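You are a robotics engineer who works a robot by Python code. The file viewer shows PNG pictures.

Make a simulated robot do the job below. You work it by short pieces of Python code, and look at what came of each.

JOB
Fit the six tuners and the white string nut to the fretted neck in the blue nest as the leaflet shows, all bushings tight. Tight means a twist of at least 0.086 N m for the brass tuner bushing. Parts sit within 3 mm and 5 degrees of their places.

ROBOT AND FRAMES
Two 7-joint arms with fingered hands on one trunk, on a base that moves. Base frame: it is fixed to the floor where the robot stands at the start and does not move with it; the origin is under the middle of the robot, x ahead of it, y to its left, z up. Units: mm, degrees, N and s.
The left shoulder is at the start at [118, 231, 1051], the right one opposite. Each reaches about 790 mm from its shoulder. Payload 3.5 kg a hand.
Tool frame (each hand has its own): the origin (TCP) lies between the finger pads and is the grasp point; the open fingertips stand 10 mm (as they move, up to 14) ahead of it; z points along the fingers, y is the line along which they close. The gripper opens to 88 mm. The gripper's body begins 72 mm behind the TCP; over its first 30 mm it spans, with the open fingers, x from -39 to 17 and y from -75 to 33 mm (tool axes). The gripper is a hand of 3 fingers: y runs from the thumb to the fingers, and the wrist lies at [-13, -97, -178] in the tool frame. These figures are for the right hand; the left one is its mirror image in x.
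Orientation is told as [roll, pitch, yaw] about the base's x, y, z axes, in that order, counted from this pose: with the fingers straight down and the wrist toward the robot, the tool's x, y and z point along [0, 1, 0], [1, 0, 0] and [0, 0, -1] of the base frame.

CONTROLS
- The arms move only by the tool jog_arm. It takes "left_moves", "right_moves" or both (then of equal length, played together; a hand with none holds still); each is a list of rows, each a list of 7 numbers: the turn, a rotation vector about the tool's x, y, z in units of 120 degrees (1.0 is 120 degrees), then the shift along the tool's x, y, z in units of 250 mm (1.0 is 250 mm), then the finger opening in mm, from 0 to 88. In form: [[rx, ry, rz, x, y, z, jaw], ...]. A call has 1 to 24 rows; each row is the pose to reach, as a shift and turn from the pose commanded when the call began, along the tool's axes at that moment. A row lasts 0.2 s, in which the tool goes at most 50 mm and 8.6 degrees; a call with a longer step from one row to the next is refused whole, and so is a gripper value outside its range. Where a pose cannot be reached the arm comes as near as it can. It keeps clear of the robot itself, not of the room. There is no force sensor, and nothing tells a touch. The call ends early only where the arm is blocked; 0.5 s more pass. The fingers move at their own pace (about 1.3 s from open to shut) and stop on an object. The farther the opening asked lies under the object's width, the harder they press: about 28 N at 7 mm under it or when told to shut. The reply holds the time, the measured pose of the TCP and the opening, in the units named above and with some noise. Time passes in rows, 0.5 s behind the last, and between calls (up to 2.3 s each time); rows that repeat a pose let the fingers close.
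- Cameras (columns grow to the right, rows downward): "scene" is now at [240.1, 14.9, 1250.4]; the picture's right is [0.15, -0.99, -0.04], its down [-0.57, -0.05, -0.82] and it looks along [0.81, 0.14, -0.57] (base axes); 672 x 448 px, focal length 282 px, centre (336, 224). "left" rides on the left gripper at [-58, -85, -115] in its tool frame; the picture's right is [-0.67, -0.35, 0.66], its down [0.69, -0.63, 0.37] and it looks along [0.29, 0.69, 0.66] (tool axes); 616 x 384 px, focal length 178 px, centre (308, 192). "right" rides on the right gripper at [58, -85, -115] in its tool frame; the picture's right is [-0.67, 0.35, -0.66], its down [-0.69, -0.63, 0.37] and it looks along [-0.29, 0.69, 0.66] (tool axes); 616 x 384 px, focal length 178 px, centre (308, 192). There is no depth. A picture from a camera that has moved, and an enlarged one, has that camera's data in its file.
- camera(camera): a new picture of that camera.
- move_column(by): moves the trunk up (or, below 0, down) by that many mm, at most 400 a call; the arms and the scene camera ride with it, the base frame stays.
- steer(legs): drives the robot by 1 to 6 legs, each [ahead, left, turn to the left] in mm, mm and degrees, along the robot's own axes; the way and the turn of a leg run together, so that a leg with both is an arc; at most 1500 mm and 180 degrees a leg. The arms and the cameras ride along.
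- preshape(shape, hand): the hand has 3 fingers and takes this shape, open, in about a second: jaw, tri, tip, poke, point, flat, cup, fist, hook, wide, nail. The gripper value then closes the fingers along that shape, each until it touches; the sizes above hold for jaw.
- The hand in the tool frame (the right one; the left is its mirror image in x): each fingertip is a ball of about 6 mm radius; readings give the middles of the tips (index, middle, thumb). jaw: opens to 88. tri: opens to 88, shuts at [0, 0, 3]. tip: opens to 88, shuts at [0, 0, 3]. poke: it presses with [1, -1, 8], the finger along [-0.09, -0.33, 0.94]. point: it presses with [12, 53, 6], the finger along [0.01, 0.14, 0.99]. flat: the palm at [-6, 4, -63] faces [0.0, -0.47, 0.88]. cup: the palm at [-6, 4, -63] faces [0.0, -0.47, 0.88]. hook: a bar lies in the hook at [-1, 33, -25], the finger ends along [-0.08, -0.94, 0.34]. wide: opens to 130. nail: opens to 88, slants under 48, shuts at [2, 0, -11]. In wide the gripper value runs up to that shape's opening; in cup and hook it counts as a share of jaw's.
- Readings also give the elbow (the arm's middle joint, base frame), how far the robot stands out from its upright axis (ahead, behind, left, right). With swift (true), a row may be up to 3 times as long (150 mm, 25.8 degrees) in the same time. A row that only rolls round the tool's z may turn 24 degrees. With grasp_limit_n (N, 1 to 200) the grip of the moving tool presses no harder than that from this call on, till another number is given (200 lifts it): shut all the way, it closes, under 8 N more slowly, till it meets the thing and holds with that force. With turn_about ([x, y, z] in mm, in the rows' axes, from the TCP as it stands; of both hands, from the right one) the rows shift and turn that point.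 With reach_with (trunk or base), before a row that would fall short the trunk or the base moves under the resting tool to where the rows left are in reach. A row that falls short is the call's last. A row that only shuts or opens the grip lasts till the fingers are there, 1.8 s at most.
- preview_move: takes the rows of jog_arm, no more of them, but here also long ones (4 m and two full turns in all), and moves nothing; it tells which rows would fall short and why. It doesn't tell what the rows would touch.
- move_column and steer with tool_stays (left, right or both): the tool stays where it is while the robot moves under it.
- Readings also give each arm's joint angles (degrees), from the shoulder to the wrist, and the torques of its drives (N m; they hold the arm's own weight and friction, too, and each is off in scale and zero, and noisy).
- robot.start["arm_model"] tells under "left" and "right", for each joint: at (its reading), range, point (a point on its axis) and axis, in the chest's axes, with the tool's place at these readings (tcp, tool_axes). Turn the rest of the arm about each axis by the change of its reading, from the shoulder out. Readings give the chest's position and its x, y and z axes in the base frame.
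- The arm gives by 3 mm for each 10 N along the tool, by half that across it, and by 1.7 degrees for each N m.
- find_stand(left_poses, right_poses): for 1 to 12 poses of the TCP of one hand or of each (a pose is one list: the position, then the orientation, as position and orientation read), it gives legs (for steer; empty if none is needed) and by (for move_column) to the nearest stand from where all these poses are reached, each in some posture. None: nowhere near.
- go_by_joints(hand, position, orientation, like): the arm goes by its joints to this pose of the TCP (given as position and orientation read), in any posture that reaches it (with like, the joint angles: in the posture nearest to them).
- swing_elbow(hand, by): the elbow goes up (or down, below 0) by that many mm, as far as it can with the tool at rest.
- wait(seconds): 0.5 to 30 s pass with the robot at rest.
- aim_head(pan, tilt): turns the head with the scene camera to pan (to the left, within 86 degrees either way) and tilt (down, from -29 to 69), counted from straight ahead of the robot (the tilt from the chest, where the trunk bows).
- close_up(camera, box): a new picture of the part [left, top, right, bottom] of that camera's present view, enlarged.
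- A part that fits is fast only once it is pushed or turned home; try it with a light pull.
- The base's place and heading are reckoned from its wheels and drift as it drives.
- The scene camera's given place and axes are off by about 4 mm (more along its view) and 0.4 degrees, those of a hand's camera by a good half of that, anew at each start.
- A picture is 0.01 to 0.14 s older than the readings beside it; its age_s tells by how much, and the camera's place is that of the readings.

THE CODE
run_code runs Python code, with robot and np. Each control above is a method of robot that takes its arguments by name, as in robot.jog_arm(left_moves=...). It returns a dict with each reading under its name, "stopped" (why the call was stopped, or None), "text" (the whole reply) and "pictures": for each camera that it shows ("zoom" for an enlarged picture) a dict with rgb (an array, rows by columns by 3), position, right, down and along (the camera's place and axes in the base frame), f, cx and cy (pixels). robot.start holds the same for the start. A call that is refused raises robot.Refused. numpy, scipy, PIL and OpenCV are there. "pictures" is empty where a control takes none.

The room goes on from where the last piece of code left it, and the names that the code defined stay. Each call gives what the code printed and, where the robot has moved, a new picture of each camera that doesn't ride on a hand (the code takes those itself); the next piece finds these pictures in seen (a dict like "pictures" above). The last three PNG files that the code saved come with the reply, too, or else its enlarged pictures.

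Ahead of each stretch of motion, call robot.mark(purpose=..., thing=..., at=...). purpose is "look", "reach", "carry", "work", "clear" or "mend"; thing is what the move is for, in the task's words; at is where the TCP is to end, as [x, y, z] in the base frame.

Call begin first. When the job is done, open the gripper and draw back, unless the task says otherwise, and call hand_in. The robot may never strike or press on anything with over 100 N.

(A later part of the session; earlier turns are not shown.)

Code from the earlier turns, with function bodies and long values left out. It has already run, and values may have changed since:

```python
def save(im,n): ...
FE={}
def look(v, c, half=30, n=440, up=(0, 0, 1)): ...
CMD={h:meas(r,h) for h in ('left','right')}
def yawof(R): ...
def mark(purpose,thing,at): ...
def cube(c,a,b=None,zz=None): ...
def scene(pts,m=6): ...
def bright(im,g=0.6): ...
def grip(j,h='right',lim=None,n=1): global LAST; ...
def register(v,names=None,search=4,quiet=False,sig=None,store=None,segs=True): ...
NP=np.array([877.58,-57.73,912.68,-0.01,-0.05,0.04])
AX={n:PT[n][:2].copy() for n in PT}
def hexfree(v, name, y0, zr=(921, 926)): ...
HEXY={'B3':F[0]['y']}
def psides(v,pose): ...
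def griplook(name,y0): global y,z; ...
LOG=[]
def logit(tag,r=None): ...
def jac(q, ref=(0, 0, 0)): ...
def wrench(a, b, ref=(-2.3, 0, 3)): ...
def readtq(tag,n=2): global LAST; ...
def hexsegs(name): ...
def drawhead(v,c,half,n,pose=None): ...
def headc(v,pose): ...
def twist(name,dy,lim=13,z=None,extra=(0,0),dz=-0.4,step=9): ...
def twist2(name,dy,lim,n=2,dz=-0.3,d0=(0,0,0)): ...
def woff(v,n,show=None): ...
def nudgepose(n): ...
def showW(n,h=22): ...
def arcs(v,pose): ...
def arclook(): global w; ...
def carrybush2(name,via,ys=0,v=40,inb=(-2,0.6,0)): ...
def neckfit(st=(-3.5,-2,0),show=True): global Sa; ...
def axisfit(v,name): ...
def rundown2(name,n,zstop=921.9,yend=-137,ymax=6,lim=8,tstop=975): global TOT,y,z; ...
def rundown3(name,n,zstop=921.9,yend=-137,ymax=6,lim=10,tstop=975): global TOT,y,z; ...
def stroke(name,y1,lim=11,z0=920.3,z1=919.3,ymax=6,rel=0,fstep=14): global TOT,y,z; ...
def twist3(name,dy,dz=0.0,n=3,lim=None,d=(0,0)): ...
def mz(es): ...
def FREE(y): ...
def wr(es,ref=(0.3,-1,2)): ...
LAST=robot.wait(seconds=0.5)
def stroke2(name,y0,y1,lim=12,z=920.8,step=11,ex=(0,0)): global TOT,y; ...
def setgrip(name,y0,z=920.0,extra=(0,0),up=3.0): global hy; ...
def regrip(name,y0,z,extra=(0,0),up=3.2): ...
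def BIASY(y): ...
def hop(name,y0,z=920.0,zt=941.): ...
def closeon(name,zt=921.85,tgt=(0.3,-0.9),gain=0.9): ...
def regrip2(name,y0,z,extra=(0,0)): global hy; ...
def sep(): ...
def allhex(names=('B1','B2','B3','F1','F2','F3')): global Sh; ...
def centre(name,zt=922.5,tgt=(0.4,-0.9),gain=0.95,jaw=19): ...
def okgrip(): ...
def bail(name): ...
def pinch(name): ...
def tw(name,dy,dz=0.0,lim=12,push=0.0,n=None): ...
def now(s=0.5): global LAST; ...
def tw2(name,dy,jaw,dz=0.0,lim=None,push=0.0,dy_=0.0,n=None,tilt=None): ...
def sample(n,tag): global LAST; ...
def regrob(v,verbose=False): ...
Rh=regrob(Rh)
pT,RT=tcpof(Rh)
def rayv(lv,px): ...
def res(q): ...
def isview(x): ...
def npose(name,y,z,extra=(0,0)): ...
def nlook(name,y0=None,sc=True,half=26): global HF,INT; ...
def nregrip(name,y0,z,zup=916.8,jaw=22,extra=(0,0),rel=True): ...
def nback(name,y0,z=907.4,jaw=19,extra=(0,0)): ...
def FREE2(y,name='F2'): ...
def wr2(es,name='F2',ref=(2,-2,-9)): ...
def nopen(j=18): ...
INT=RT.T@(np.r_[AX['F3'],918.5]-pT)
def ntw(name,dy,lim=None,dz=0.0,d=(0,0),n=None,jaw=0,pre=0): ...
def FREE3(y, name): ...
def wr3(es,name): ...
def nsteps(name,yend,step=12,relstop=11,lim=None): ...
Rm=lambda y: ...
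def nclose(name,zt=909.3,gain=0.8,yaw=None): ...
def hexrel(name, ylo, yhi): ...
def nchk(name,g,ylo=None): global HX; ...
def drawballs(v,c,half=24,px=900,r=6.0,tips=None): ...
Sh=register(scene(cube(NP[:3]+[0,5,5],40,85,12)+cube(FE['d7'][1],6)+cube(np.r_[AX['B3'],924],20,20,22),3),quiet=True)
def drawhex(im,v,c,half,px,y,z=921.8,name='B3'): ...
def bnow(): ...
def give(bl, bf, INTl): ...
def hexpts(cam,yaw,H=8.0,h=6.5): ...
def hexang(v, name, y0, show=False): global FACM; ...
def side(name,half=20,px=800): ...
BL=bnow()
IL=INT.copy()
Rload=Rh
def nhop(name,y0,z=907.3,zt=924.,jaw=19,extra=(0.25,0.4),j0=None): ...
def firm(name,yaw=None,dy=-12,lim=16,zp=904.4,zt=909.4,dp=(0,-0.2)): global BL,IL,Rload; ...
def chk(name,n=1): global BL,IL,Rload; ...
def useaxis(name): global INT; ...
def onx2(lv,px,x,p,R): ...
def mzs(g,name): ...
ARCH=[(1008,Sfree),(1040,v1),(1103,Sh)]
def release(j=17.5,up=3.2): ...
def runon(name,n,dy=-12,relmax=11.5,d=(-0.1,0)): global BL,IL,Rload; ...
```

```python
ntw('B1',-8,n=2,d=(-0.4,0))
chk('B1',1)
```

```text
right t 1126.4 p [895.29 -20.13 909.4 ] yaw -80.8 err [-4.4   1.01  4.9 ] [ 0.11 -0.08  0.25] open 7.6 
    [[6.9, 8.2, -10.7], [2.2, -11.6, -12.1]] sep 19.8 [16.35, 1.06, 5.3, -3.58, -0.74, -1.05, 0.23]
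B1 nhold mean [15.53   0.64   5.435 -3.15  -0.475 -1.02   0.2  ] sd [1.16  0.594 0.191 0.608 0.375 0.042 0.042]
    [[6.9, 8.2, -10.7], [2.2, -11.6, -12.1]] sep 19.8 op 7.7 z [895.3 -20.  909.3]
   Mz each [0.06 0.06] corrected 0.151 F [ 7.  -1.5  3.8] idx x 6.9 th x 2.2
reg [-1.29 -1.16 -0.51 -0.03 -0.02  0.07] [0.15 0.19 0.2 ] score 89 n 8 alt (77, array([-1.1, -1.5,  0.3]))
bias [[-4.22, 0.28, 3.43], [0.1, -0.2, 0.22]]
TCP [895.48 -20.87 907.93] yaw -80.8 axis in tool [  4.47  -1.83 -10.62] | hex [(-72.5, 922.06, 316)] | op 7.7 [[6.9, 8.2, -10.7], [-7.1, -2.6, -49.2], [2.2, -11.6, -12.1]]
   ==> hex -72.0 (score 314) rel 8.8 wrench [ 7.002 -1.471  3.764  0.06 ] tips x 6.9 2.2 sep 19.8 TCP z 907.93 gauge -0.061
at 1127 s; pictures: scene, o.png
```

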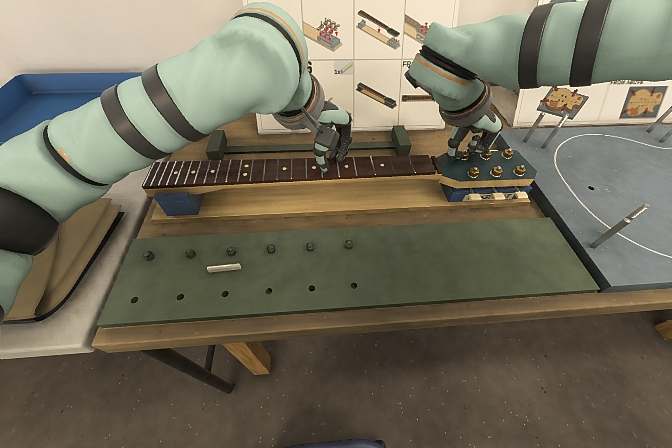

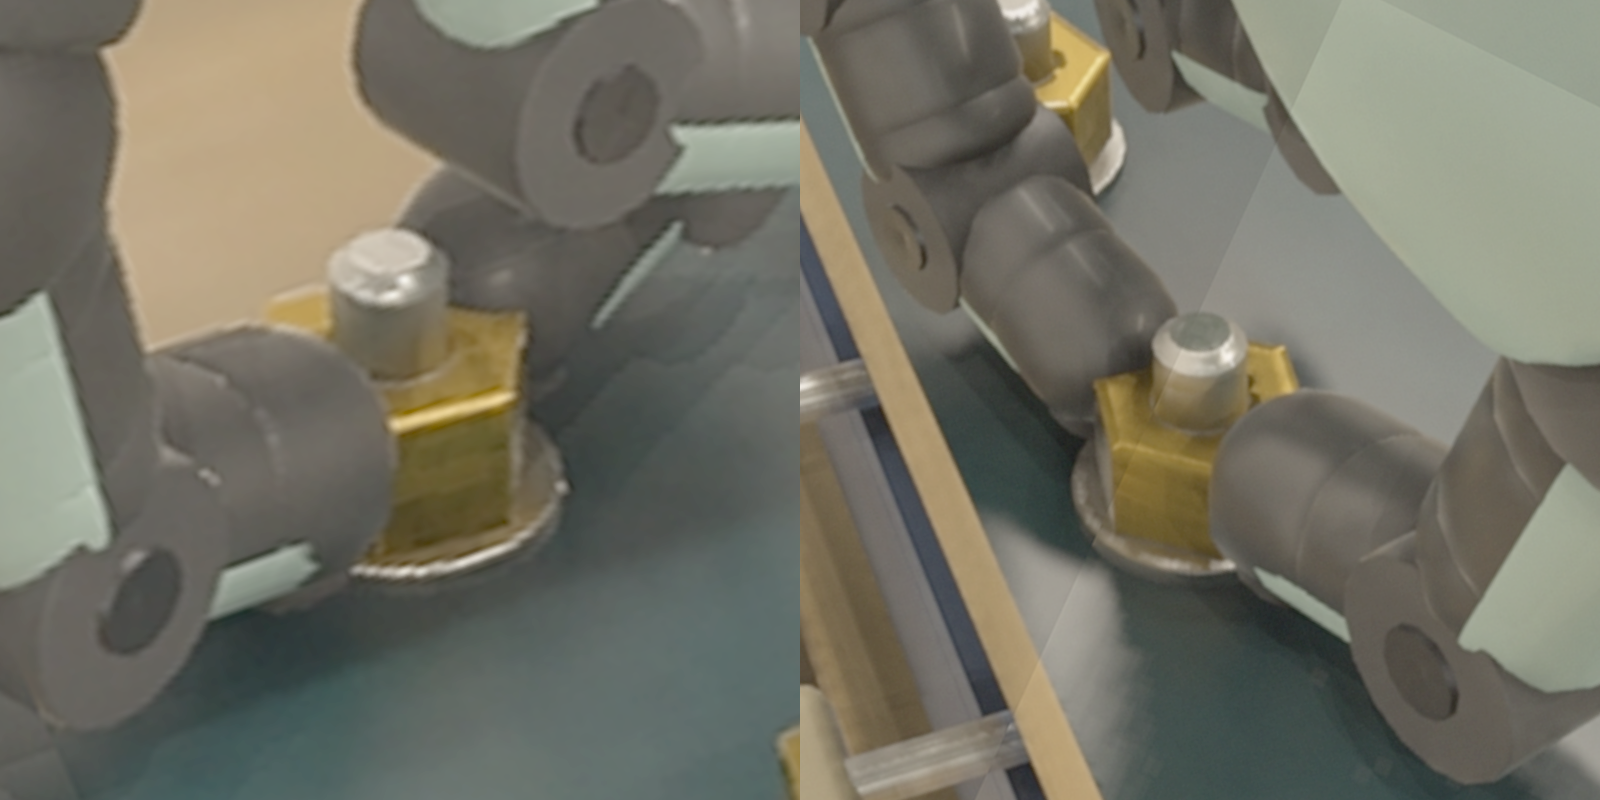

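```python
def runon(name,n,dy=-12,relmax=11.5,d=(-0.1,0)):
    global BL,IL,Rload
    for k in range(n):
        ntw(name,dy,n=2,d=d);g=LOG[-1:];m=mzs(g,name);r=nchk(name,g);BL=bnow();IL=INT.copy();Rload=Rh
        if r>relmax or sep()<19 or pT[2]<907.2: print('STOP');break
runon('B1',3,dy=-11)
```

```text
right t 1127.6 p [894.67 -17.4  908.9 ] yaw -91.6 err [-4.53  3.2   4.4 ] [0.3  0.09 0.45] open 7.5 
    [[6.9, 8.4, -10.0], [2.2, -11.6, -12.1]] sep 20.0 [14.28, 0.6, 5.22, -2.77, -0.14, -1.04, 0.12]
   Mz each [0.03] corrected 0.119 F [ 6.8 -3.1  7.5] idx x 6.9 th x 2.2
reg [-0.99 -1.25 -0.49  0.08 -0.01  0.25] [0.16 0.21 0.26] score 70 n 4 alt (67, array([-0.3, -0.5,  1.1]))
bias [[-4.01, 0.66, 3.56], [0.38, 0.08, 0.7]]
TCP [895.2  -19.94 908.06] yaw -91.3 axis in tool [  4.24  -1.74 -10.5 ] | hex [(-77.0, 922.0, 376)] | op 7.5 [[6.9, 8.4, -10.0], [-7.1, -2.6, -49.2], [2.2, -11.6, -12.1]]
   ==> hex -77.0 (score 377) rel 14.3 wrench [ 6.803 -3.062  7.505  0.031] tips x 6.9 2.2 sep 20.0 TCP z 908.06 gauge -0.060
STOP
at 1128 s; pictures: scene, o.png
```

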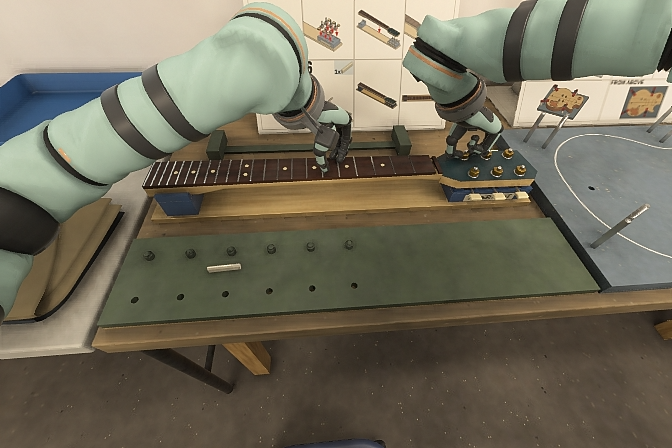

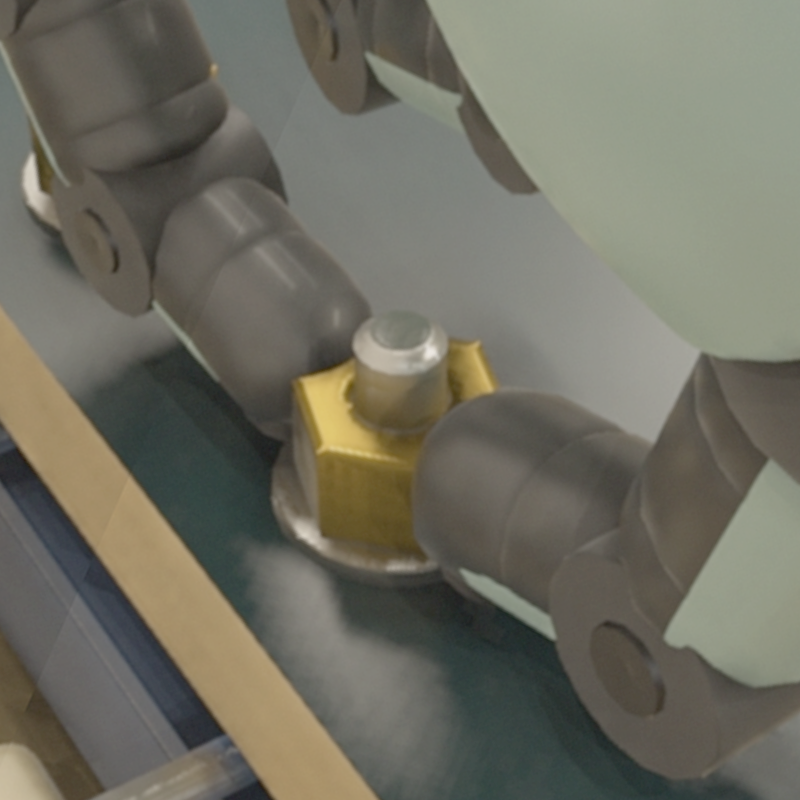

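```python
p0,R0=CMD['right'];mark('clear','brass tuner bushing',p0+[0,0,4]);grip(16,lim=6)
HEXY['B1']=-197.;hexsegs('B1');inh=np.array([2.6,-1.9])
nregrip('B1',-16.5,907.0,zup=916.3,jaw=17.5,extra=(1.2,0.0))
nlook('B1',-17);useaxis('B1');ARCH.append((0,Sh))
print([(n,hexfree(Sh,n,HEXY[n],zr=(921.2,922.8))['y']) for n in ('B2','B3','F1','F2','F3')])
```

```text
right t 1129.7 p [896.13 -20.78 907.4 ] yaw -91.7 err [-3.07 -0.18  2.9 ] [-0.1   0.1   0.25] open 16.6 
[[2.0, 14.3, -10.7], [-7.2, -3.6, -40.0], [1.0, -15.3, -12.2]]
right t 1131.9 p [900.57 -22.17 908.  ] yaw -16.4 err [-2.16 -0.95  1.  ] [0.21 0.36 0.05] open 17.6 
[12.35, -0.09, 6.34, -1.51, -0.21, 0.06, -0.01]
reg [ 0.68 -0.12  0.35 -0.03  0.04  0.01] [0.13 0.13 0.14] score 123 n 11 alt (79, array([ 2.5, -2.7, -2.1]))
bias [[-1.36, -1.19, 1.35], [0.18, 0.4, 0.06]]
TCP [901.38 -22.4  908.35] yaw -16.4 axis in tool [  3.7   -2.77 -10.23] | hex [(-13.5, 921.77, 385), (-15.0, 921.83, 674)] | op 17.6 [[2.4, 15.0, -10.2], [-7.2, -3.6, -40.0], [1.5, -16.2, -12.6]]
axis [899.99 -17.77] in tool [  4.06  -2.36 -10.22]
[('B2', -158.5), ('B3', -100.8), ('F1', -56.0), ('F2', -167.0), ('F3', -165.5)]
at 1132 s; pictures: scene, o.png
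```

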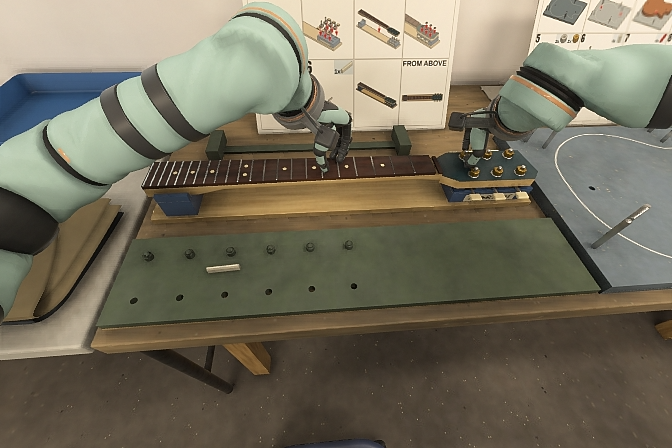

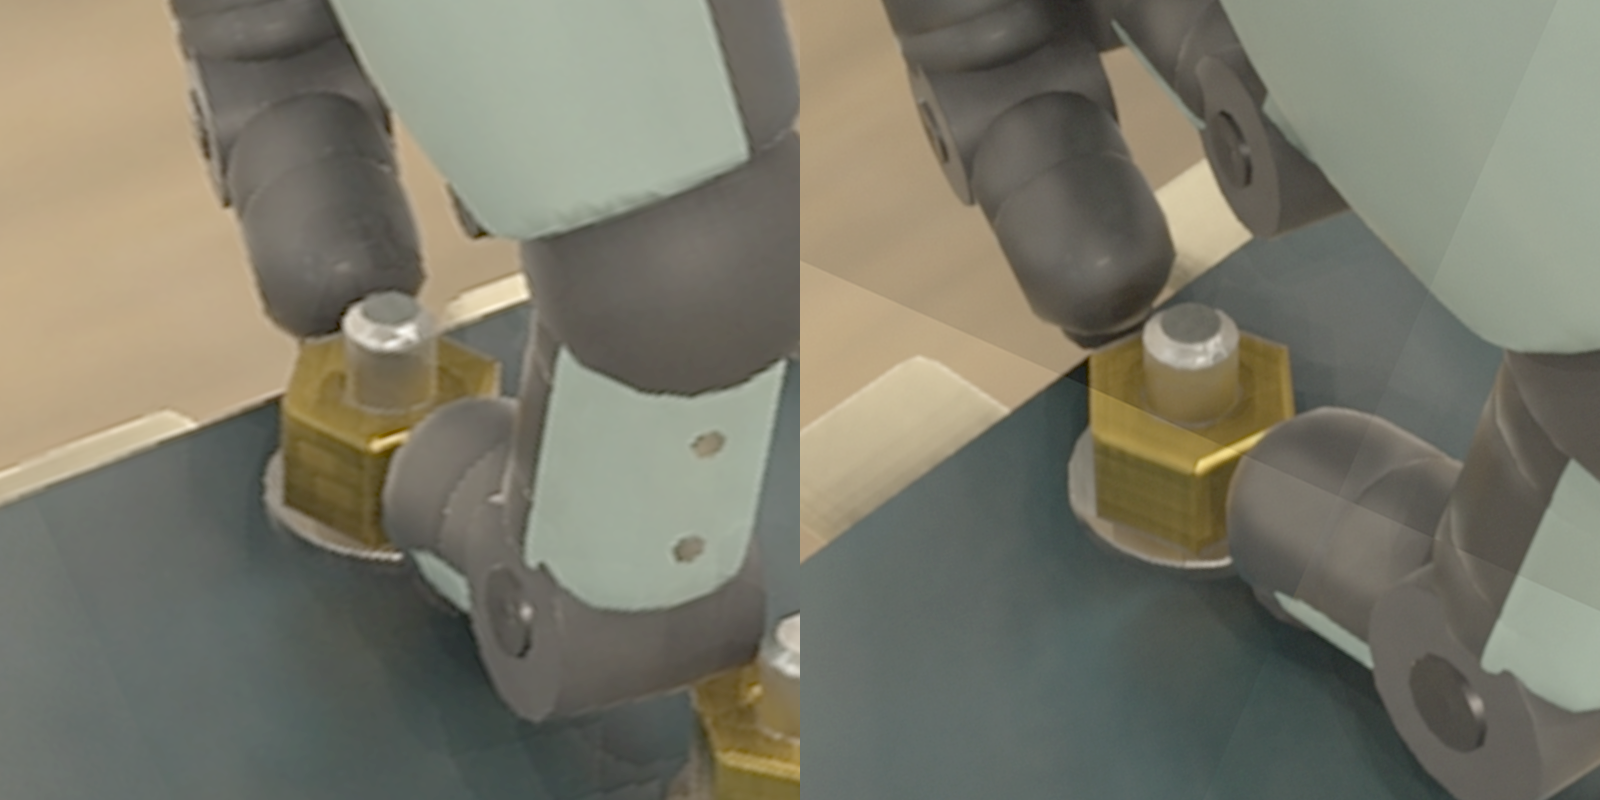

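```python
print(len(ARCH))
def strip(names,views,half=11,px=300):
    return np.vstack([np.hstack([bright(look(v,np.r_[AX[n],919.5],half,px)['rgb'],0.6) for v in views]) for n in names])
vs_=[ARCH[i][1] for i in (1,2,-2,-1)]
save(strip(('B2','B3','F2','F3','F1'),vs_,px=340),'o.png')
```

```text
8
at 1132 s; pictures: o.png
```

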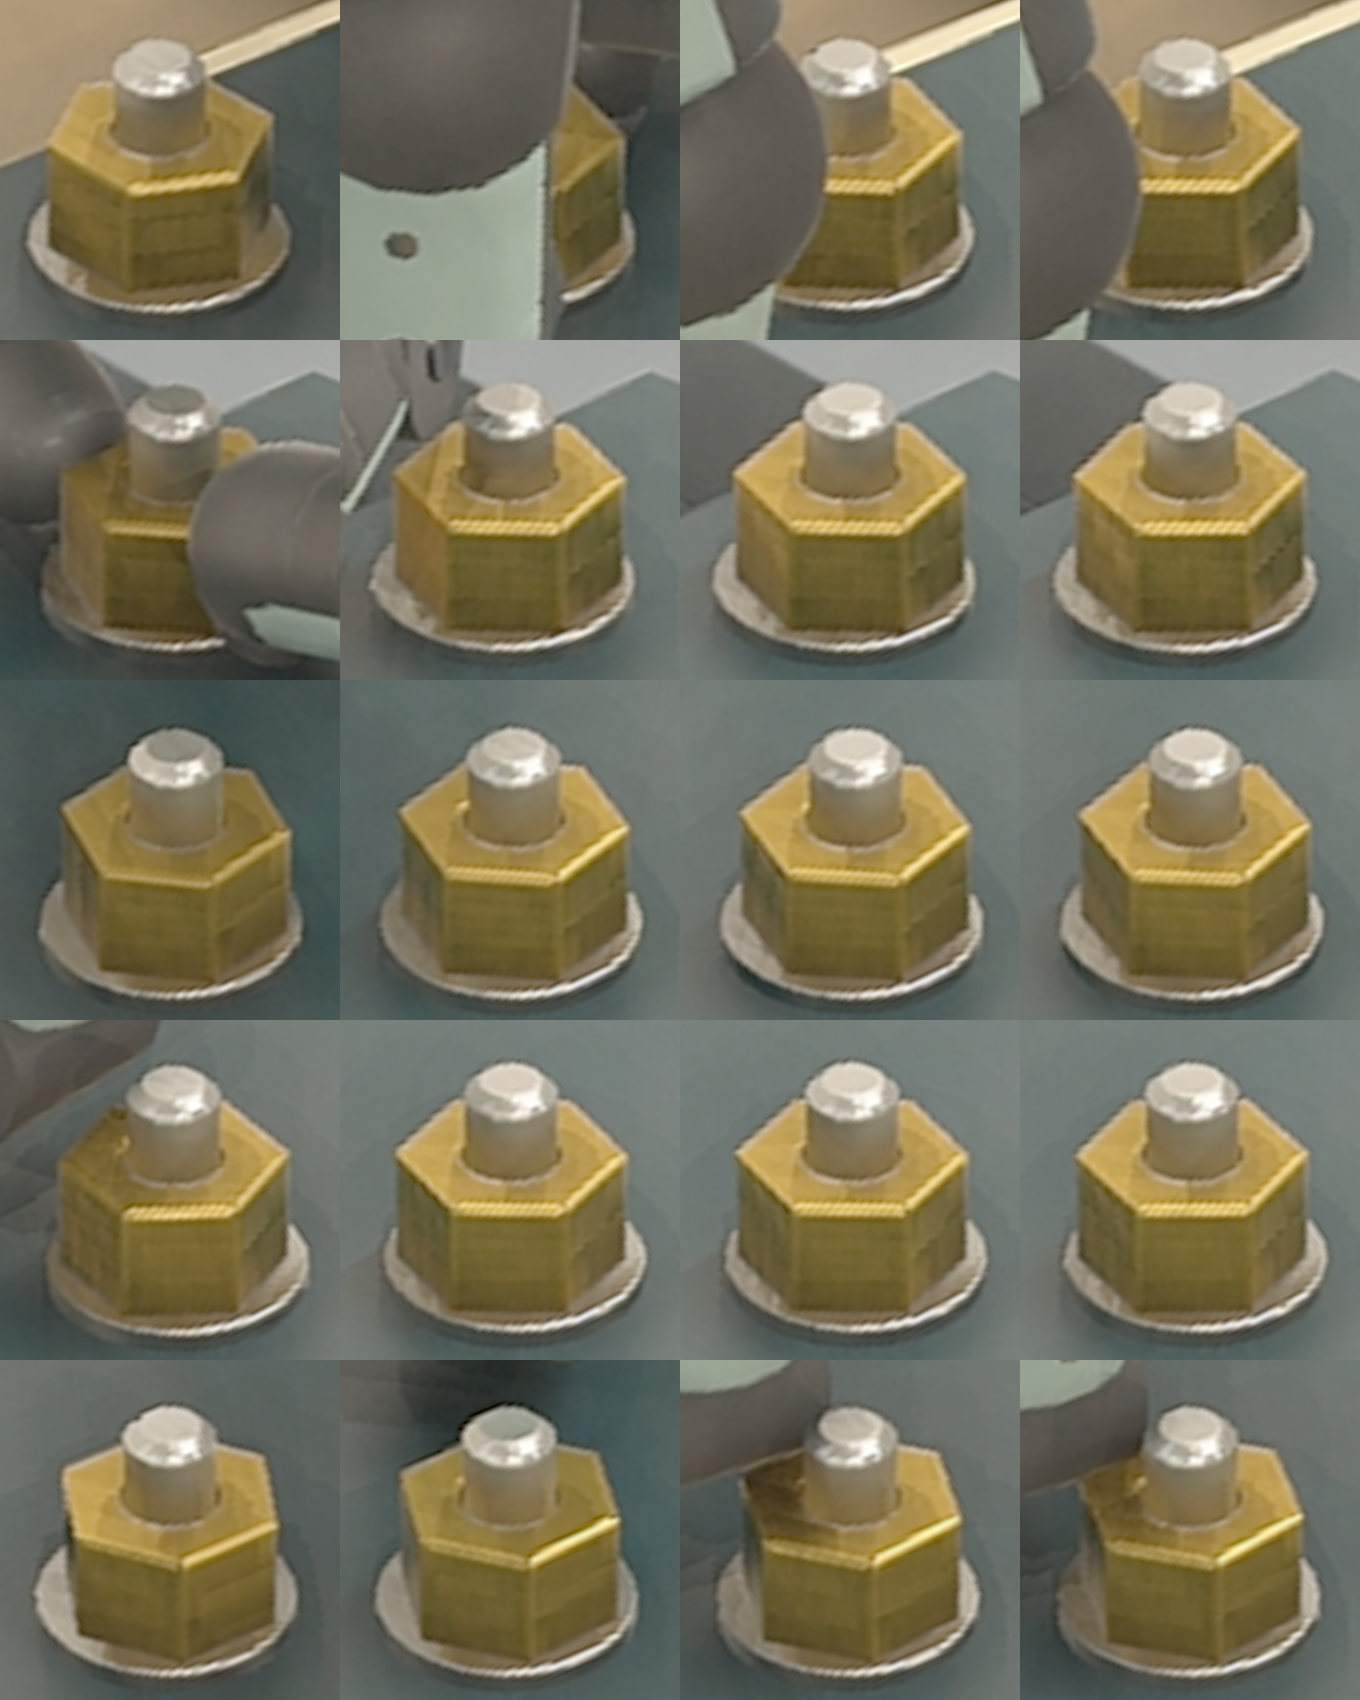

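```python
HEXY.update(B1=-195.,B2=-158.5,B3=-100.8,F1=-56.,F2=-167.,F3=-165.5)
for n in HEXY: hexsegs(n)
def others(name,v=None):
    if v is None: v=register(scene(cube(NP[:3]+[0,5,5],45,85,22)+cube(FE['d7'][1],6),3),quiet=True)
    ARCH.append((LAST.get('time',0),v));o={}
    for n in HEXY:
        if n!=name: f=hexfree(v,n,HEXY[n],zr=(921.2,922.8));o[n]=(float(round(f['y'],1)),int(f['score']))
    print('   others',o);return o
firm('B1',dy=-12,lim=16,zp=904.4,zt=909.0,dp=(0,0))
others('B1')
```

```text
right t 1134.0 p [900.29 -21.21 907.3 ] yaw -16.4 err [-2.43 -1.22 -0.21] [0.21 0.36 0.05] open 8.3 
   closed [[3.5, 8.1, -9.8], [-8.0, -3.2, -47.7], [2.0, -13.3, -11.1]] sep 21.4 OK
right t 1135.0 p [901.64 -18.71 907.  ] yaw -17.2 err [-1.03  1.29  2.6 ] [0.18 0.26 0.25] open 8.8 
    [[2.7, 8.6, -10.8], [2.0, -13.3, -11.1]] sep 21.9 [11.76, 0.72, 5.68, -0.92, -0.24, -0.35, 0.08]
right t 1136.3 p [900.15 -18.9  906.6 ] yaw -29.1 err [-2.    1.17  2.2 ] [0.36 0.03 0.36] open 3.5 
    [[3.1, 6.9, -10.4], [0.9, -11.7, -12.2]] sep 18.6 [12.8, 0.39, 5.66, -1.64, -0.15, -0.09, 0.01]
B1 nhold mean [12.43   0.265  5.13  -1.635 -0.21   0.005 -0.08 ] sd [0.523 0.177 0.75  0.007 0.085 0.134 0.127]
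    [[2.8, 5.8, -9.7], [-0.6, -11.6, -10.9]] sep 17.4 op 4.6 z [900.2 -19.1 906.8]
   Mz each [-0.01 -0.17] corrected -0.102 F [-0.9  0.4  1. ] idx x 3.0 th x 0.2
reg [ 0.42 -0.77  0.4  -0.09 -0.01  0.08] [0.17 0.12 0.15] score 90 n 15 alt None
bias [[-1.51, 0.2, 3.81], [0.37, 0.19, 0.24]]
TCP [900.64 -19.86 908.21] yaw -29.3 axis in tool [  1.11  -1.61 -10.33] | hex [(-16.000000000000004, 921.47, 447)] | op 4.6 [[2.8, 5.8, -9.7], [-7.0, -1.8, -40.9], [-0.6, -11.6, -10.9]]
   ==> hex -16.0 (score 437) rel 13.3 wrench [-0.918  0.357  0.955 -0.09 ] tips x 2.8 -0.6 sep 17.4 TCP z 908.21 gauge 0.100
   others {'B3': (-97.8, 840), 'B2': (-155.0, 798), 'F3': (-163.5, 875), 'F2': (-165.5, 879), 'F1': (-53.5, 868)}
at 1137 s; pictures: scene, o.png
```

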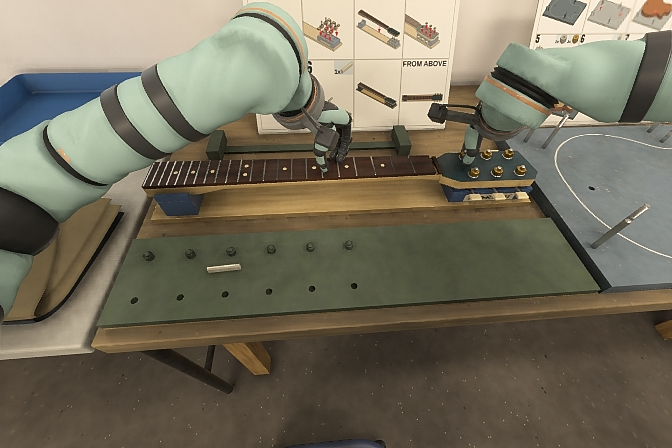

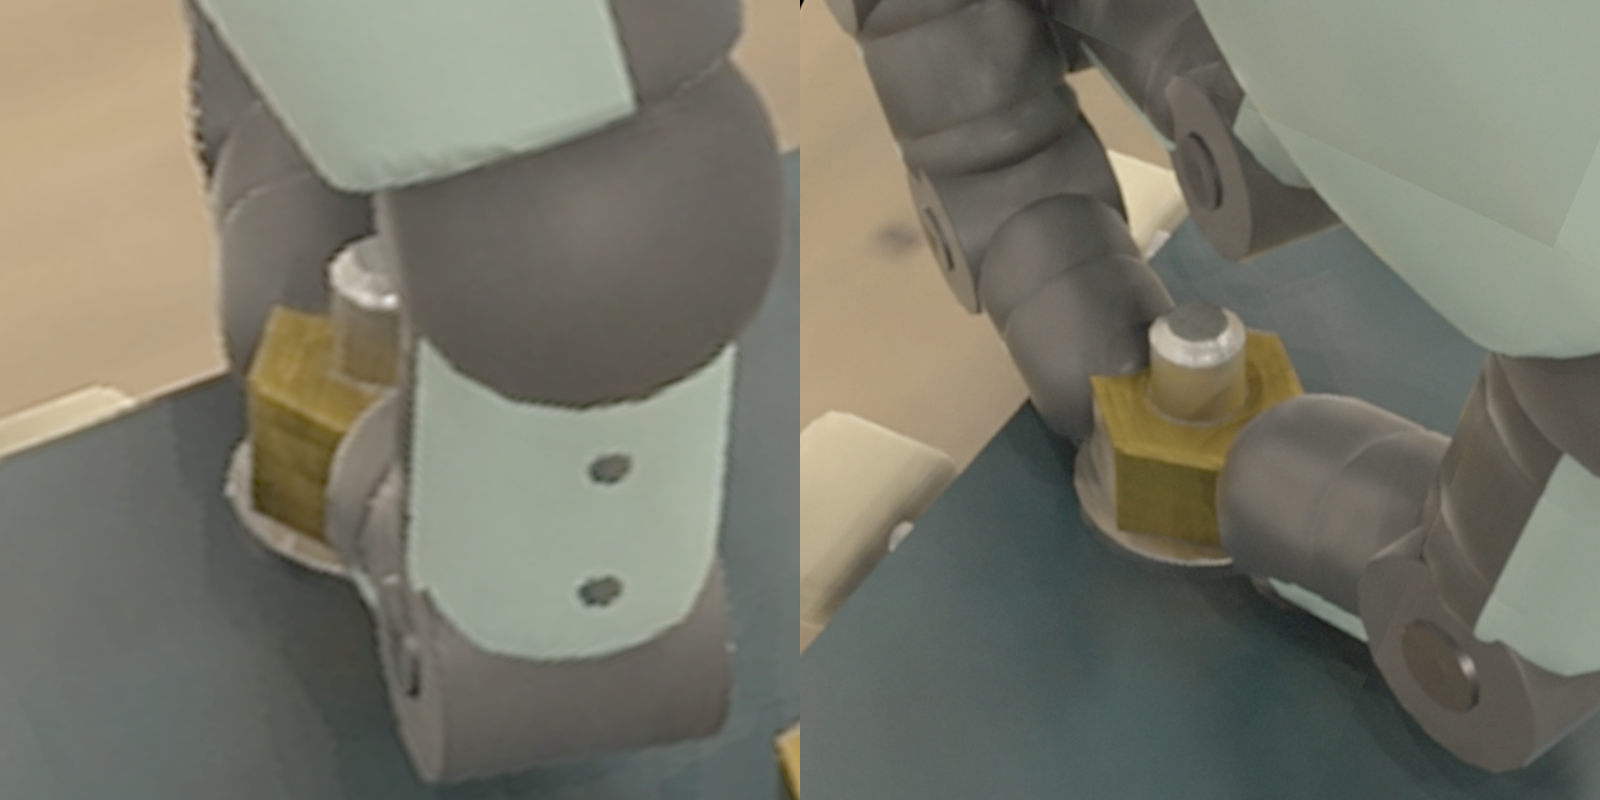

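```python
release(18,3.4);nlook('B1',-15);others('B1',Sh)
```

```text
right t 1138.3 p [899.19 -18.16 909.4 ] yaw -29.1 err [-2.96  1.9   1.6 ] [0.23 0.21 0.45] open 18.2 
reg [ 0.66 -0.26 -0.21 -0.03 -0.02 -0.05] [0.17 0.13 0.16] score 93 n 15 alt None
bias [[-2.13, 0.55, 1.49], [0.21, 0.19, 0.41]]
TCP [900.02 -19.51 909.29] yaw -29.1 axis in tool [ 1.08 -0.91 -9.24] | hex [(-14.0, 921.84, 174), (-15.5, 921.87, 657)] | op 18.2 [[1.9, 15.4, -10.6], [-7.8, -3.0, -40.3], [1.8, -15.6, -10.7]]
   others {'B3': (-96.8, 850), 'B2': (-154.5, 819), 'F3': (-163.0, 850), 'F2': (-165.5, 868), 'F1': (-55.5, 877)}
at 1138 s; pictures: scene, o.png
```

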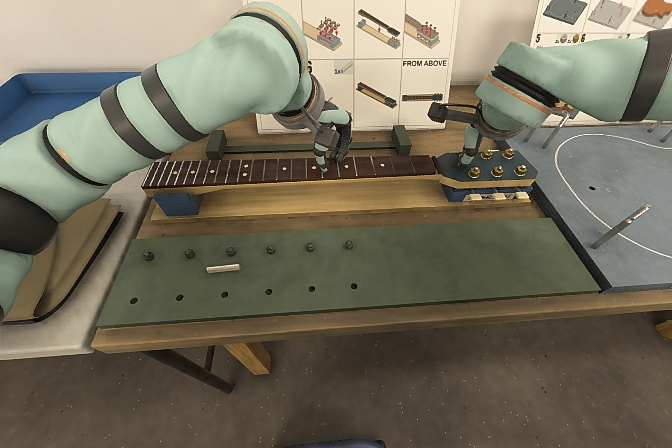

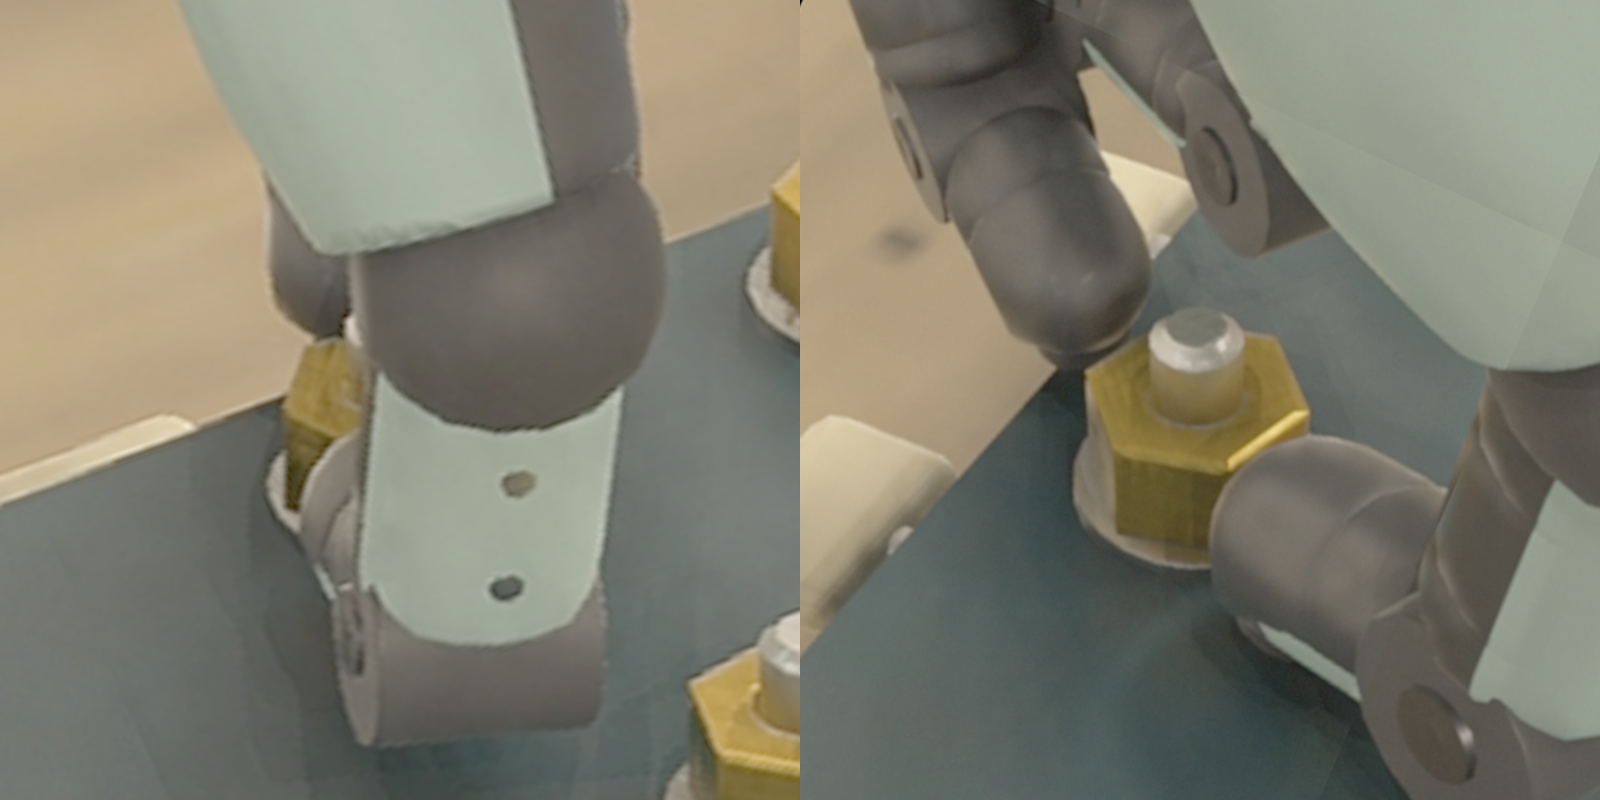

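```python
HEXY.update(B1=-195.5,B2=-154.5,B3=-97.,F1=-55.,F2=-165.5,F3=-163.)
for n in HEXY: hexsegs(n)
fr=[e for e in LOG[:97] if any(k in e['tag'] for k in ('free','base','ease','open'))]
for i,e in enumerate(LOG[:96]):
    if any(k in e['tag'] for k in ('free','base','ease','open')): continue
    n=e['tag'][:2];y=yawof(e['R']);E=[f for f in fr if f['tag'][:2]==n]
    if not E: continue
    t=FREE2(y,'F2')[0][0]['t']+np.mean([f['t']-FREE2(yawof(f['R']),'F2')[0][0]['t'] for f in E],0)
    w=wrench([e],[dict(t=t)],ref=(0,-1,3))[0];T=np.array(e['tips'])
    print(i,e['tag'],'yaw %.0f'%y,'idx',T[0],'th',T[2],'F',w[:3].round(1),'Mz %.2f corr %.2f'%(w[5],w[5]+0.013*w[0]))
```

```text
0 F3 climbed yaw -95 idx [6.1 3.6 0.8] th [ 2.1 -4.3  0.7] F [-3.4  1.8  4.5] Mz 0.04 corr -0.01
4 F3 grip yaw -95 idx [7.3 4.5 2.9] th [ 1.  -8.3  1.8] F [-1.  -1.6 -2.3] Mz 0.04 corr 0.02
5 F3 twist yaw -115 idx [6.4 0.9 1.2] th [-1.3 -4.8  0.7] F [-5.3  2.2  2.6] Mz 0.05 corr -0.02
6 F3 twist yaw -115 idx [6.4 0.9 1.2] th [-1.1 -4.8  0.2] F [-4.5  0.8  3.6] Mz 0.05 corr -0.01
7 F3 twist yaw -130 idx [6.4 0.3 1.5] th [-1.1 -4.8  0.2] F [-4.6  2.5  9.1] Mz 0.11 corr 0.05
8 F3 twist yaw -130 idx [6.4 0.3 1.5] th [-1.1 -4.8  0.2] F [-4.3  2.7  8.3] Mz 0.04 corr -0.01
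12 F3 grip yaw -111 idx [6.3 3.8 3.5] th [ 0.4 -7.6  1.7] F [-0.3 -0.5  1.5] Mz 0.04 corr 0.04
13 F3 twist yaw -133 idx [6.6 0.8 2.4] th [-1.5 -4.5  1.1] F [-6.3  4.7 13. ] Mz 0.13 corr 0.05
14 F3 twist yaw -133 idx [6.6 0.8 2.4] th [-1.5 -4.5  1.1] F [-6.9  6.  11.5] Mz -0.01 corr -0.10
17 F3 twist yaw -145 idx [ 4.5 -4.3  0.2] th [-1.4  1.3  0. ] F [-10.8  11.3  13.5] Mz 0.01 corr -0.13
18 F3 twist yaw -145 idx [ 5.5 -3.9 -0.3] th [-3.5  3.8 -0.8] F [-9.5  8.7 17. ] Mz 0.23 corr 0.11
19 F3 twist yaw -145 idx [ 5.1 -4.3  0.2] th [ 0.4  6.4 -1.6] F [-8.7  3.2 16.5] Mz 0.11 corr -0.01
21 B2g yaw -142 idx [5.9 0.2 1.8] th [-5.1 -2.8  0.6] F [-2.5  7.1 10.6] Mz 0.03 corr -0.00
23 B2 twist yaw -126 idx [8.5 4.9 3.4] th [-5.  -2.5 -0.5] F [ 0.8  7.1 18.9] Mz 0.11 corr 0.12
25 B2 twist yaw -112 idx [ 5.1 -5.6 -0.5] th [-3.5  0.6 -0.2] F [-19.8  13.6  16.4] Mz 0.14 corr -0.12
26 F1 run yaw -137 idx [6.4 8.8 3.8] th [-1.1 -9.7  1.7] F [ 3.3 -3.8  8.5] Mz -0.00 corr 0.04
27 F1 run yaw -137 idx [7.4 5.  2.9] th [ 0.3 -5.3  0.5] F [ 3.1 -0.3  6.8] Mz -0.07 corr -0.03
28 F1 tip run yaw -137 idx [1.2 8.4 3.3] th [  0.6 -10.8   2.3] F [ 1.8 -2.3  5.5] Mz -0.02 corr 0.00
29 F1 run yaw -137 idx [1.2 8.4 3.3] th [ -0.9 -10.8   2.2] F [ 3.4 -2.4  6.3] Mz -0.02 corr 0.03
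30 F1 run yaw -137 idx [1.2 8.4 3.3] th [ -0.2 -13.1   2.2] F [ 1.2 -2.5  6.2] Mz -0.05 corr -0.03
31 F1 run yaw -137 idx [1.2 8.4 3.3] th [ -0.2 -13.1   2.2] F [ 2.8 -2.7  4. ] Mz -0.07 corr -0.04
32 F1 run yaw -137 idx [0.8 8.2 3. ] th [ -1.  -12.5   2. ] F [ 3.4 -3.3  3.1] Mz -0.07 corr -0.03
33 F1 stroke yaw -130 idx [0.7 5.9 1.9] th [ 0.2 -5.  -0.4] F [ 0.3  0.2 16.1] Mz 0.00 corr 0.01
35 F1 grip yaw -63 idx [0.9 9.5 2.6] th [ -1.  -10.2   2. ] F [-0.7 -0.2 -2.7] Mz -0.05 corr -0.06
36 F1 twist yaw -95 idx [1.5 5.8 1.4] th [-0.9 -8.8  0.9] F [ 0.3 -0.5 10.2] Mz -0.03 corr -0.03
37 F1 twist yaw -95 idx [1.5 5.8 1.4] th [-0.9 -8.8  0.9] F [-1.2  1.  -0. ] Mz -0.07 corr -0.09
38 F1 twist yaw -117 idx [1.8 6.1 2.9] th [-1.8 -7.3  0.6] F [ 1.1 -0.3  1.9] Mz -0.13 corr -0.11
40 F1 twist yaw -108 idx [0.5 8.9 3.5] th [ -2.  -10.9   2.4] F [-2.8 -1.8 -0.8] Mz 0.05 corr 0.01
41 F1 twist yaw -117 idx [3.2 9.1 3.7] th [ -2.  -10.9   2.4] F [-2.3 -1.8  1.2] Mz 0.05 corr 0.02
42 F1 twist yaw -117 idx [3.2 9.1 3.7] th [ -0.8 -10.    1.5] F [-0.7 -1.7  1.3] Mz 0.02 corr 0.01
43 F1 twist yaw -131 idx [1.8 9.3 3.7] th [-0.7 -9.7  1.9] F [-2.2 -1.3  1.7] Mz 0.05 corr 0.02
44 F1 twist yaw -148 idx [0.8 9.2 3.2] th [  1.5 -11.    2.2] F [-0.5  1.9  6.6] Mz -0.05 corr -0.05
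45 F1 twist yaw -112 idx [3.3 3.6 2.7] th [-5.3 -5.8  0.8] F [-4.9 -2.8  9.1] Mz 0.02 corr -0.04
47 F1 twist yaw -97 idx [4.7 5.4 2. ] th [-2.6 -4.8  0.3] F [-2.1  2.2 14. ] Mz -0.05 corr -0.07
49 F1 grip yaw -71 idx [ 0.7 10.5  3. ] th [  0.  -11.3   2.4] F [-0.2  0.8 -2.1] Mz -0.06 corr -0.07
50 F1 twist yaw -87 idx [0.8 9.1 2.9] th [ -2.1 -11.5   2.3] F [-3.   1.  -3.2] Mz 0.03 corr -0.01
51 F1 twist yaw -97 idx [ 0.5 10.   2.8] th [ -3.3 -11.1   1.3] F [-2.9  0.4 -1.3] Mz 0.05 corr 0.02
53 F2 grip yaw -16 idx [1.8 7.  2.2] th [-0.3 -8.7  2.7] F [-0.4  0.6  2.2] Mz -0.03 corr -0.03
54 F2 grip yaw -16 idx [0.5 8.4 2.9] th [  0.5 -11.    2.9] F [-0.   0.8 -1.7] Mz -0.01 corr -0.01
55 F2 twist yaw -58 idx [0.5 8.4 2.9] th [ -3.6 -10.3   1.8] F [ 1.6 -0.4 -2.8] Mz -0.04 corr -0.02
56 F2 twist yaw -94 idx [ 0.6 10.1  2.8] th [ -1.8 -11.6   2.5] F [ 1.6 -1.4 -1.7] Mz 0.06 corr 0.08
57 F2 twist yaw -108 idx [ 1.5 10.2  4.8] th [-0.4 -9.7  1.3] F [-0.6 -1.4 -0.4] Mz 0.05 corr 0.05
59 F2 grip yaw -79 idx [ 1.4 10.6  2.8] th [  1.1 -11.5   2.9] F [-1.  -0.7 -2.4] Mz -0.10 corr -0.11
60 F2 twist yaw -105 idx [-0.1  9.1  4.4] th [ -2.8 -11.2   2.7] F [-3.5 -0.5  0.5] Mz 0.09 corr 0.05
61 F2 twist yaw -111 idx [ 6.6 -0.5  0.2] th [-1.5 -2.9  0.6] F [-17.6   6.5   8.7] Mz 0.01 corr -0.22
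63 F2 grip yaw -76 idx [-0.6 10.4  3.3] th [ -0.7 -11.1   1.4] F [ 0.6 -0.4 -0.7] Mz 0.00 corr 0.01
64 F2 twist yaw -102 idx [1.3 9.1 3.8] th [ -2.8 -10.1   0.8] F [0.5 0.1 1.6] Mz -0.01 corr 0.00
66 F2 grip yaw -78 idx [1.3 7.7 5.9] th [  0.2 -10.3   2.9] F [ 4.4 -0.7 14.3] Mz -0.10 corr -0.04
69 F2 grip yaw -27 idx [1.5 7.6 3.6] th [ 0.4 -9.1  0.6] F [-0.6  0.1  7.7] Mz 0.00 corr -0.01
72 F2 grip yaw -8 idx [0.4 5.4 4.3] th [ 0.6 -6.1  3. ] F [-3.1 -1.5  9.8] Mz 0.03 corr -0.01
74 F2 grip3 yaw -8 idx [1.  4.9 3.5] th [-0.3 -6.1  3.3] F [-2.7 -1.6 10.6] Mz 0.02 corr -0.01
77 F2 grip11 yaw -8 idx [1.6 6.8 1.7] th [-0.1 -8.4  1. ] F [ 0.5  0.3 11.3] Mz 0.04 corr 0.05
78 F2 held yaw -8 idx [-0.3 10.4  3.5] th [ -0.1 -12.    2.5] F [ 0.4 -1.  -0.1] Mz -0.05 corr -0.04
79 F2 twist yaw -64 idx [ 0.  11.7  4.1] th [  0.2 -12.8   3.4] F [ 0.5 -0.5  1. ] Mz 0.01 corr 0.02
86 F2 twist yaw -49 idx [-0.8 11.2  4.1] th [ -0.7 -11.9   2.5] F [0.4 0.2 1. ] Mz 0.01 corr 0.01
87 F2 firm yaw -49 idx [1.3 8.1 2.4] th [-0.2 -7.7  1.6] F [-0.7 -0.5  9.8] Mz 0.04 corr 0.03
88 F2 firm yaw -49 idx [2.3 4.1 1.5] th [ 0.1 -3.3  0.9] F [ 1.6 -0.1 18.9] Mz 0.05 corr 0.07
89 F2 firm yaw -49 idx [1.4 4.3 1.8] th [-0.2 -5.6  0.8] F [-0.3 -3.3 19.2] Mz 0.03 corr 0.03
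94 F2 grip yaw -36 idx [2.3 5.6 1.8] th [ 0.4 -6.3  0.6] F [-1.6 -4.8  8.3] Mz 0.06 corr 0.04
95 F2 twist yaw -96 idx [-0.3 11.9  4.2] th [  0.1 -12.5   3. ] F [-0.8 -0.  -1.1] Mz -0.08 corr -0.09
at 1138 s; pictures: none, as the robot has not moved
```

```python
def mzs(g,name): 
    v=np.array([wr3([e],name) for e in g]);m=v[:,3]+0.01*v[:,0];print('   Mz each',v[:,3].round(2),'corrected %.3f'%m.mean(),'F',v[:,:3].mean(0).round(1),'idx x %.1f th x %.1f'%tuple(np.mean([e['tips'] for e in g],0)[[0,2],0]));return m.mean()
AX['B1']=np.array([899.8,-18.1]);inh=np.array([2.2,-1.9])
nback('B1',-11,z=908.6,jaw=17.5,extra=(0.9,-0.2))
nlook('B1',-15);useaxis('B1');others('B1',Sh)
```

```text
right t 1139.4 p [901.19 -21.14 909.3 ] yaw -10.8 err [-1.84 -0.09  0.7 ] [-0.08  0.12  0.15] open 18.2 
[13.04, 1.13, 6.57, -1.29, -0.28, -0.34, 0.06]
reg [ 1.11  0.05  0.61 -0.11  0.07 -0.02] [0.13 0.12 0.16] score 126 n 11 alt (113, array([ 1.2, -0.3, -0.1]))
bias [[-1.15, -0.23, 1.24], [-0.19, 0.19, 0.12]]
TCP [901.88 -21.28 909.84] yaw -10.9 axis in tool [ 2.7  -2.36 -8.75] | hex [(-15.5, 921.77, 384), (-15.0, 921.7, 573)] | op 18.2 [[1.9, 15.4, -10.6], [-7.8, -3.0, -40.3], [1.8, -15.6, -10.7]]
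axis [899.8  -17.91] in tool [ 2.89 -2.4  -8.75]
   others {'B3': (-97.5, 856), 'B2': (-153.0, 494), 'F3': (-162.0, 849), 'F2': (-165.0, 850), 'F1': (-54.0, 722)}
at 1139 s; pictures: scene, o.png
```

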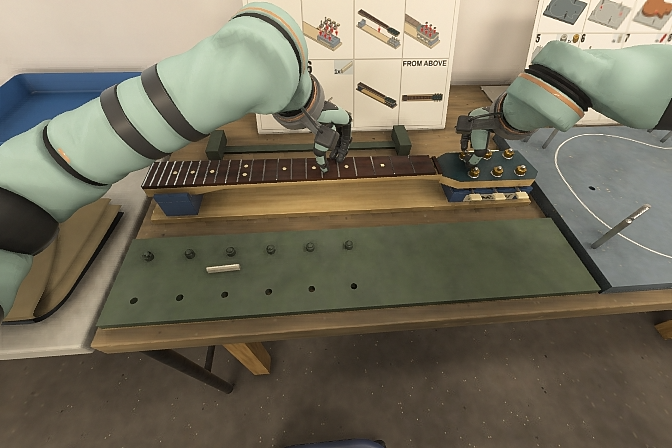

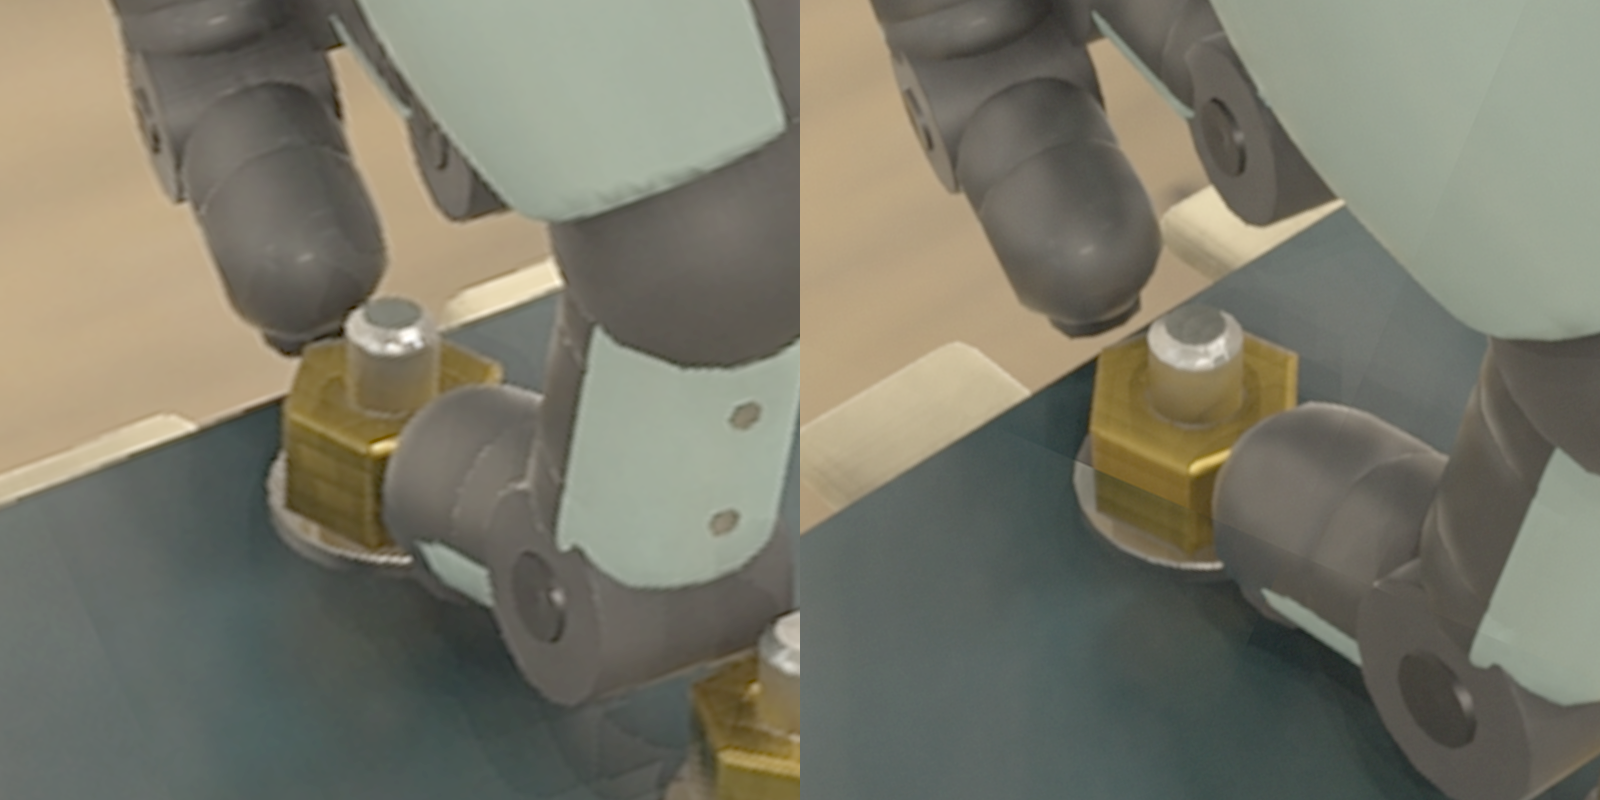

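```python
def high(name,dy=-16,lim=18,zt=910.4,z1=906.0,z2=904.7,yaw=None,d=(0,0)):
    if not nclose(name,zt=zt,yaw=yaw): return None
    ntw(name,-1,dz=z1-CMD['right'][0][2],n=1)
    ntw(name,dy,lim=lim,pre=1,n=max(2,int(np.ceil(abs(dy)/7.))),dz=z2-z1,d=d)
    r=chk(name,1);others(name);return r
high('B1')
```

```text
right t 1140.9 p [900.55 -20.45 909.9 ] yaw -11.0 err [-2.19 -0.02  0.87] [0.02 0.1  0.05] open 8.4 
   closed [[2.9, 9.8, -8.7], [-8.4, -3.2, -44.0], [1.7, -13.6, -11.7]] sep 23.4 OK
right t 1141.6 p [900.53 -20.35 909.4 ] yaw -12.0 err [-2.18  0.1   3.4 ] [ 0.29 -0.06  0.06] open 8.9 
    [[2.9, 9.8, -8.7], [1.7, -13.6, -11.7]] sep 23.4 [9.82, -1.19, 4.43, 0.53, 0.64, 0.29, 0.0]
right t 1142.6 p [901.52 -19.65 910.6 ] yaw -27.3 err [-0.62  0.97  5.9 ] [ 0.27 -0.14  0.76] open 7.5 
    [[2.9, 9.8, -8.7], [-0.2, -12.7, -11.8]] sep 22.5 [9.49, -0.27, 3.03, -1.03, 0.44, 0.3, 0.03]
B1 nhold mean [ 9.33  -0.13   3.13  -0.885  0.48   0.36   0.04 ] sd [0.226 0.198 0.141 0.205 0.057 0.085 0.014]
    [[2.9, 9.8, -8.7], [-0.2, -12.7, -11.8]] sep 22.5 op 7.4 z [901.5 -19.7 910.6]
   Mz each [0.11 0.16] corrected 0.129 F [-0.8  0.1  7.8] idx x 2.9 th x -0.2
reg [ 0.46 -0.83 -0.55 -0.05  0.01 -0.05] [0.16 0.14 0.15] score 96 n 15 alt None
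bias [[-0.43, 0.42, 5.0], [0.39, -0.22, 0.82]]
TCP [901.71 -20.21 909.7 ] yaw -27.2 axis in tool [ 1.07 -2.35 -8.88] | hex [(-18.0, 921.54, 357)] | op 7.4 [[2.9, 9.8, -8.7], [-8.5, -2.5, -48.8], [-0.2, -12.7, -11.8]]
   ==> hex -18.0 (score 357) rel 9.2 wrench [-0.818  0.082  7.826  0.138] tips x 2.9 -0.2 sep 22.5 TCP z 909.70 gauge 0.083
   others {'B3': (-96.5, 823), 'B2': (-155.5, 809), 'F3': (-163.0, 871), 'F2': (-165.0, 855), 'F1': (-53.5, 877)}
at 1143 s; pictures: scene, o.png
```

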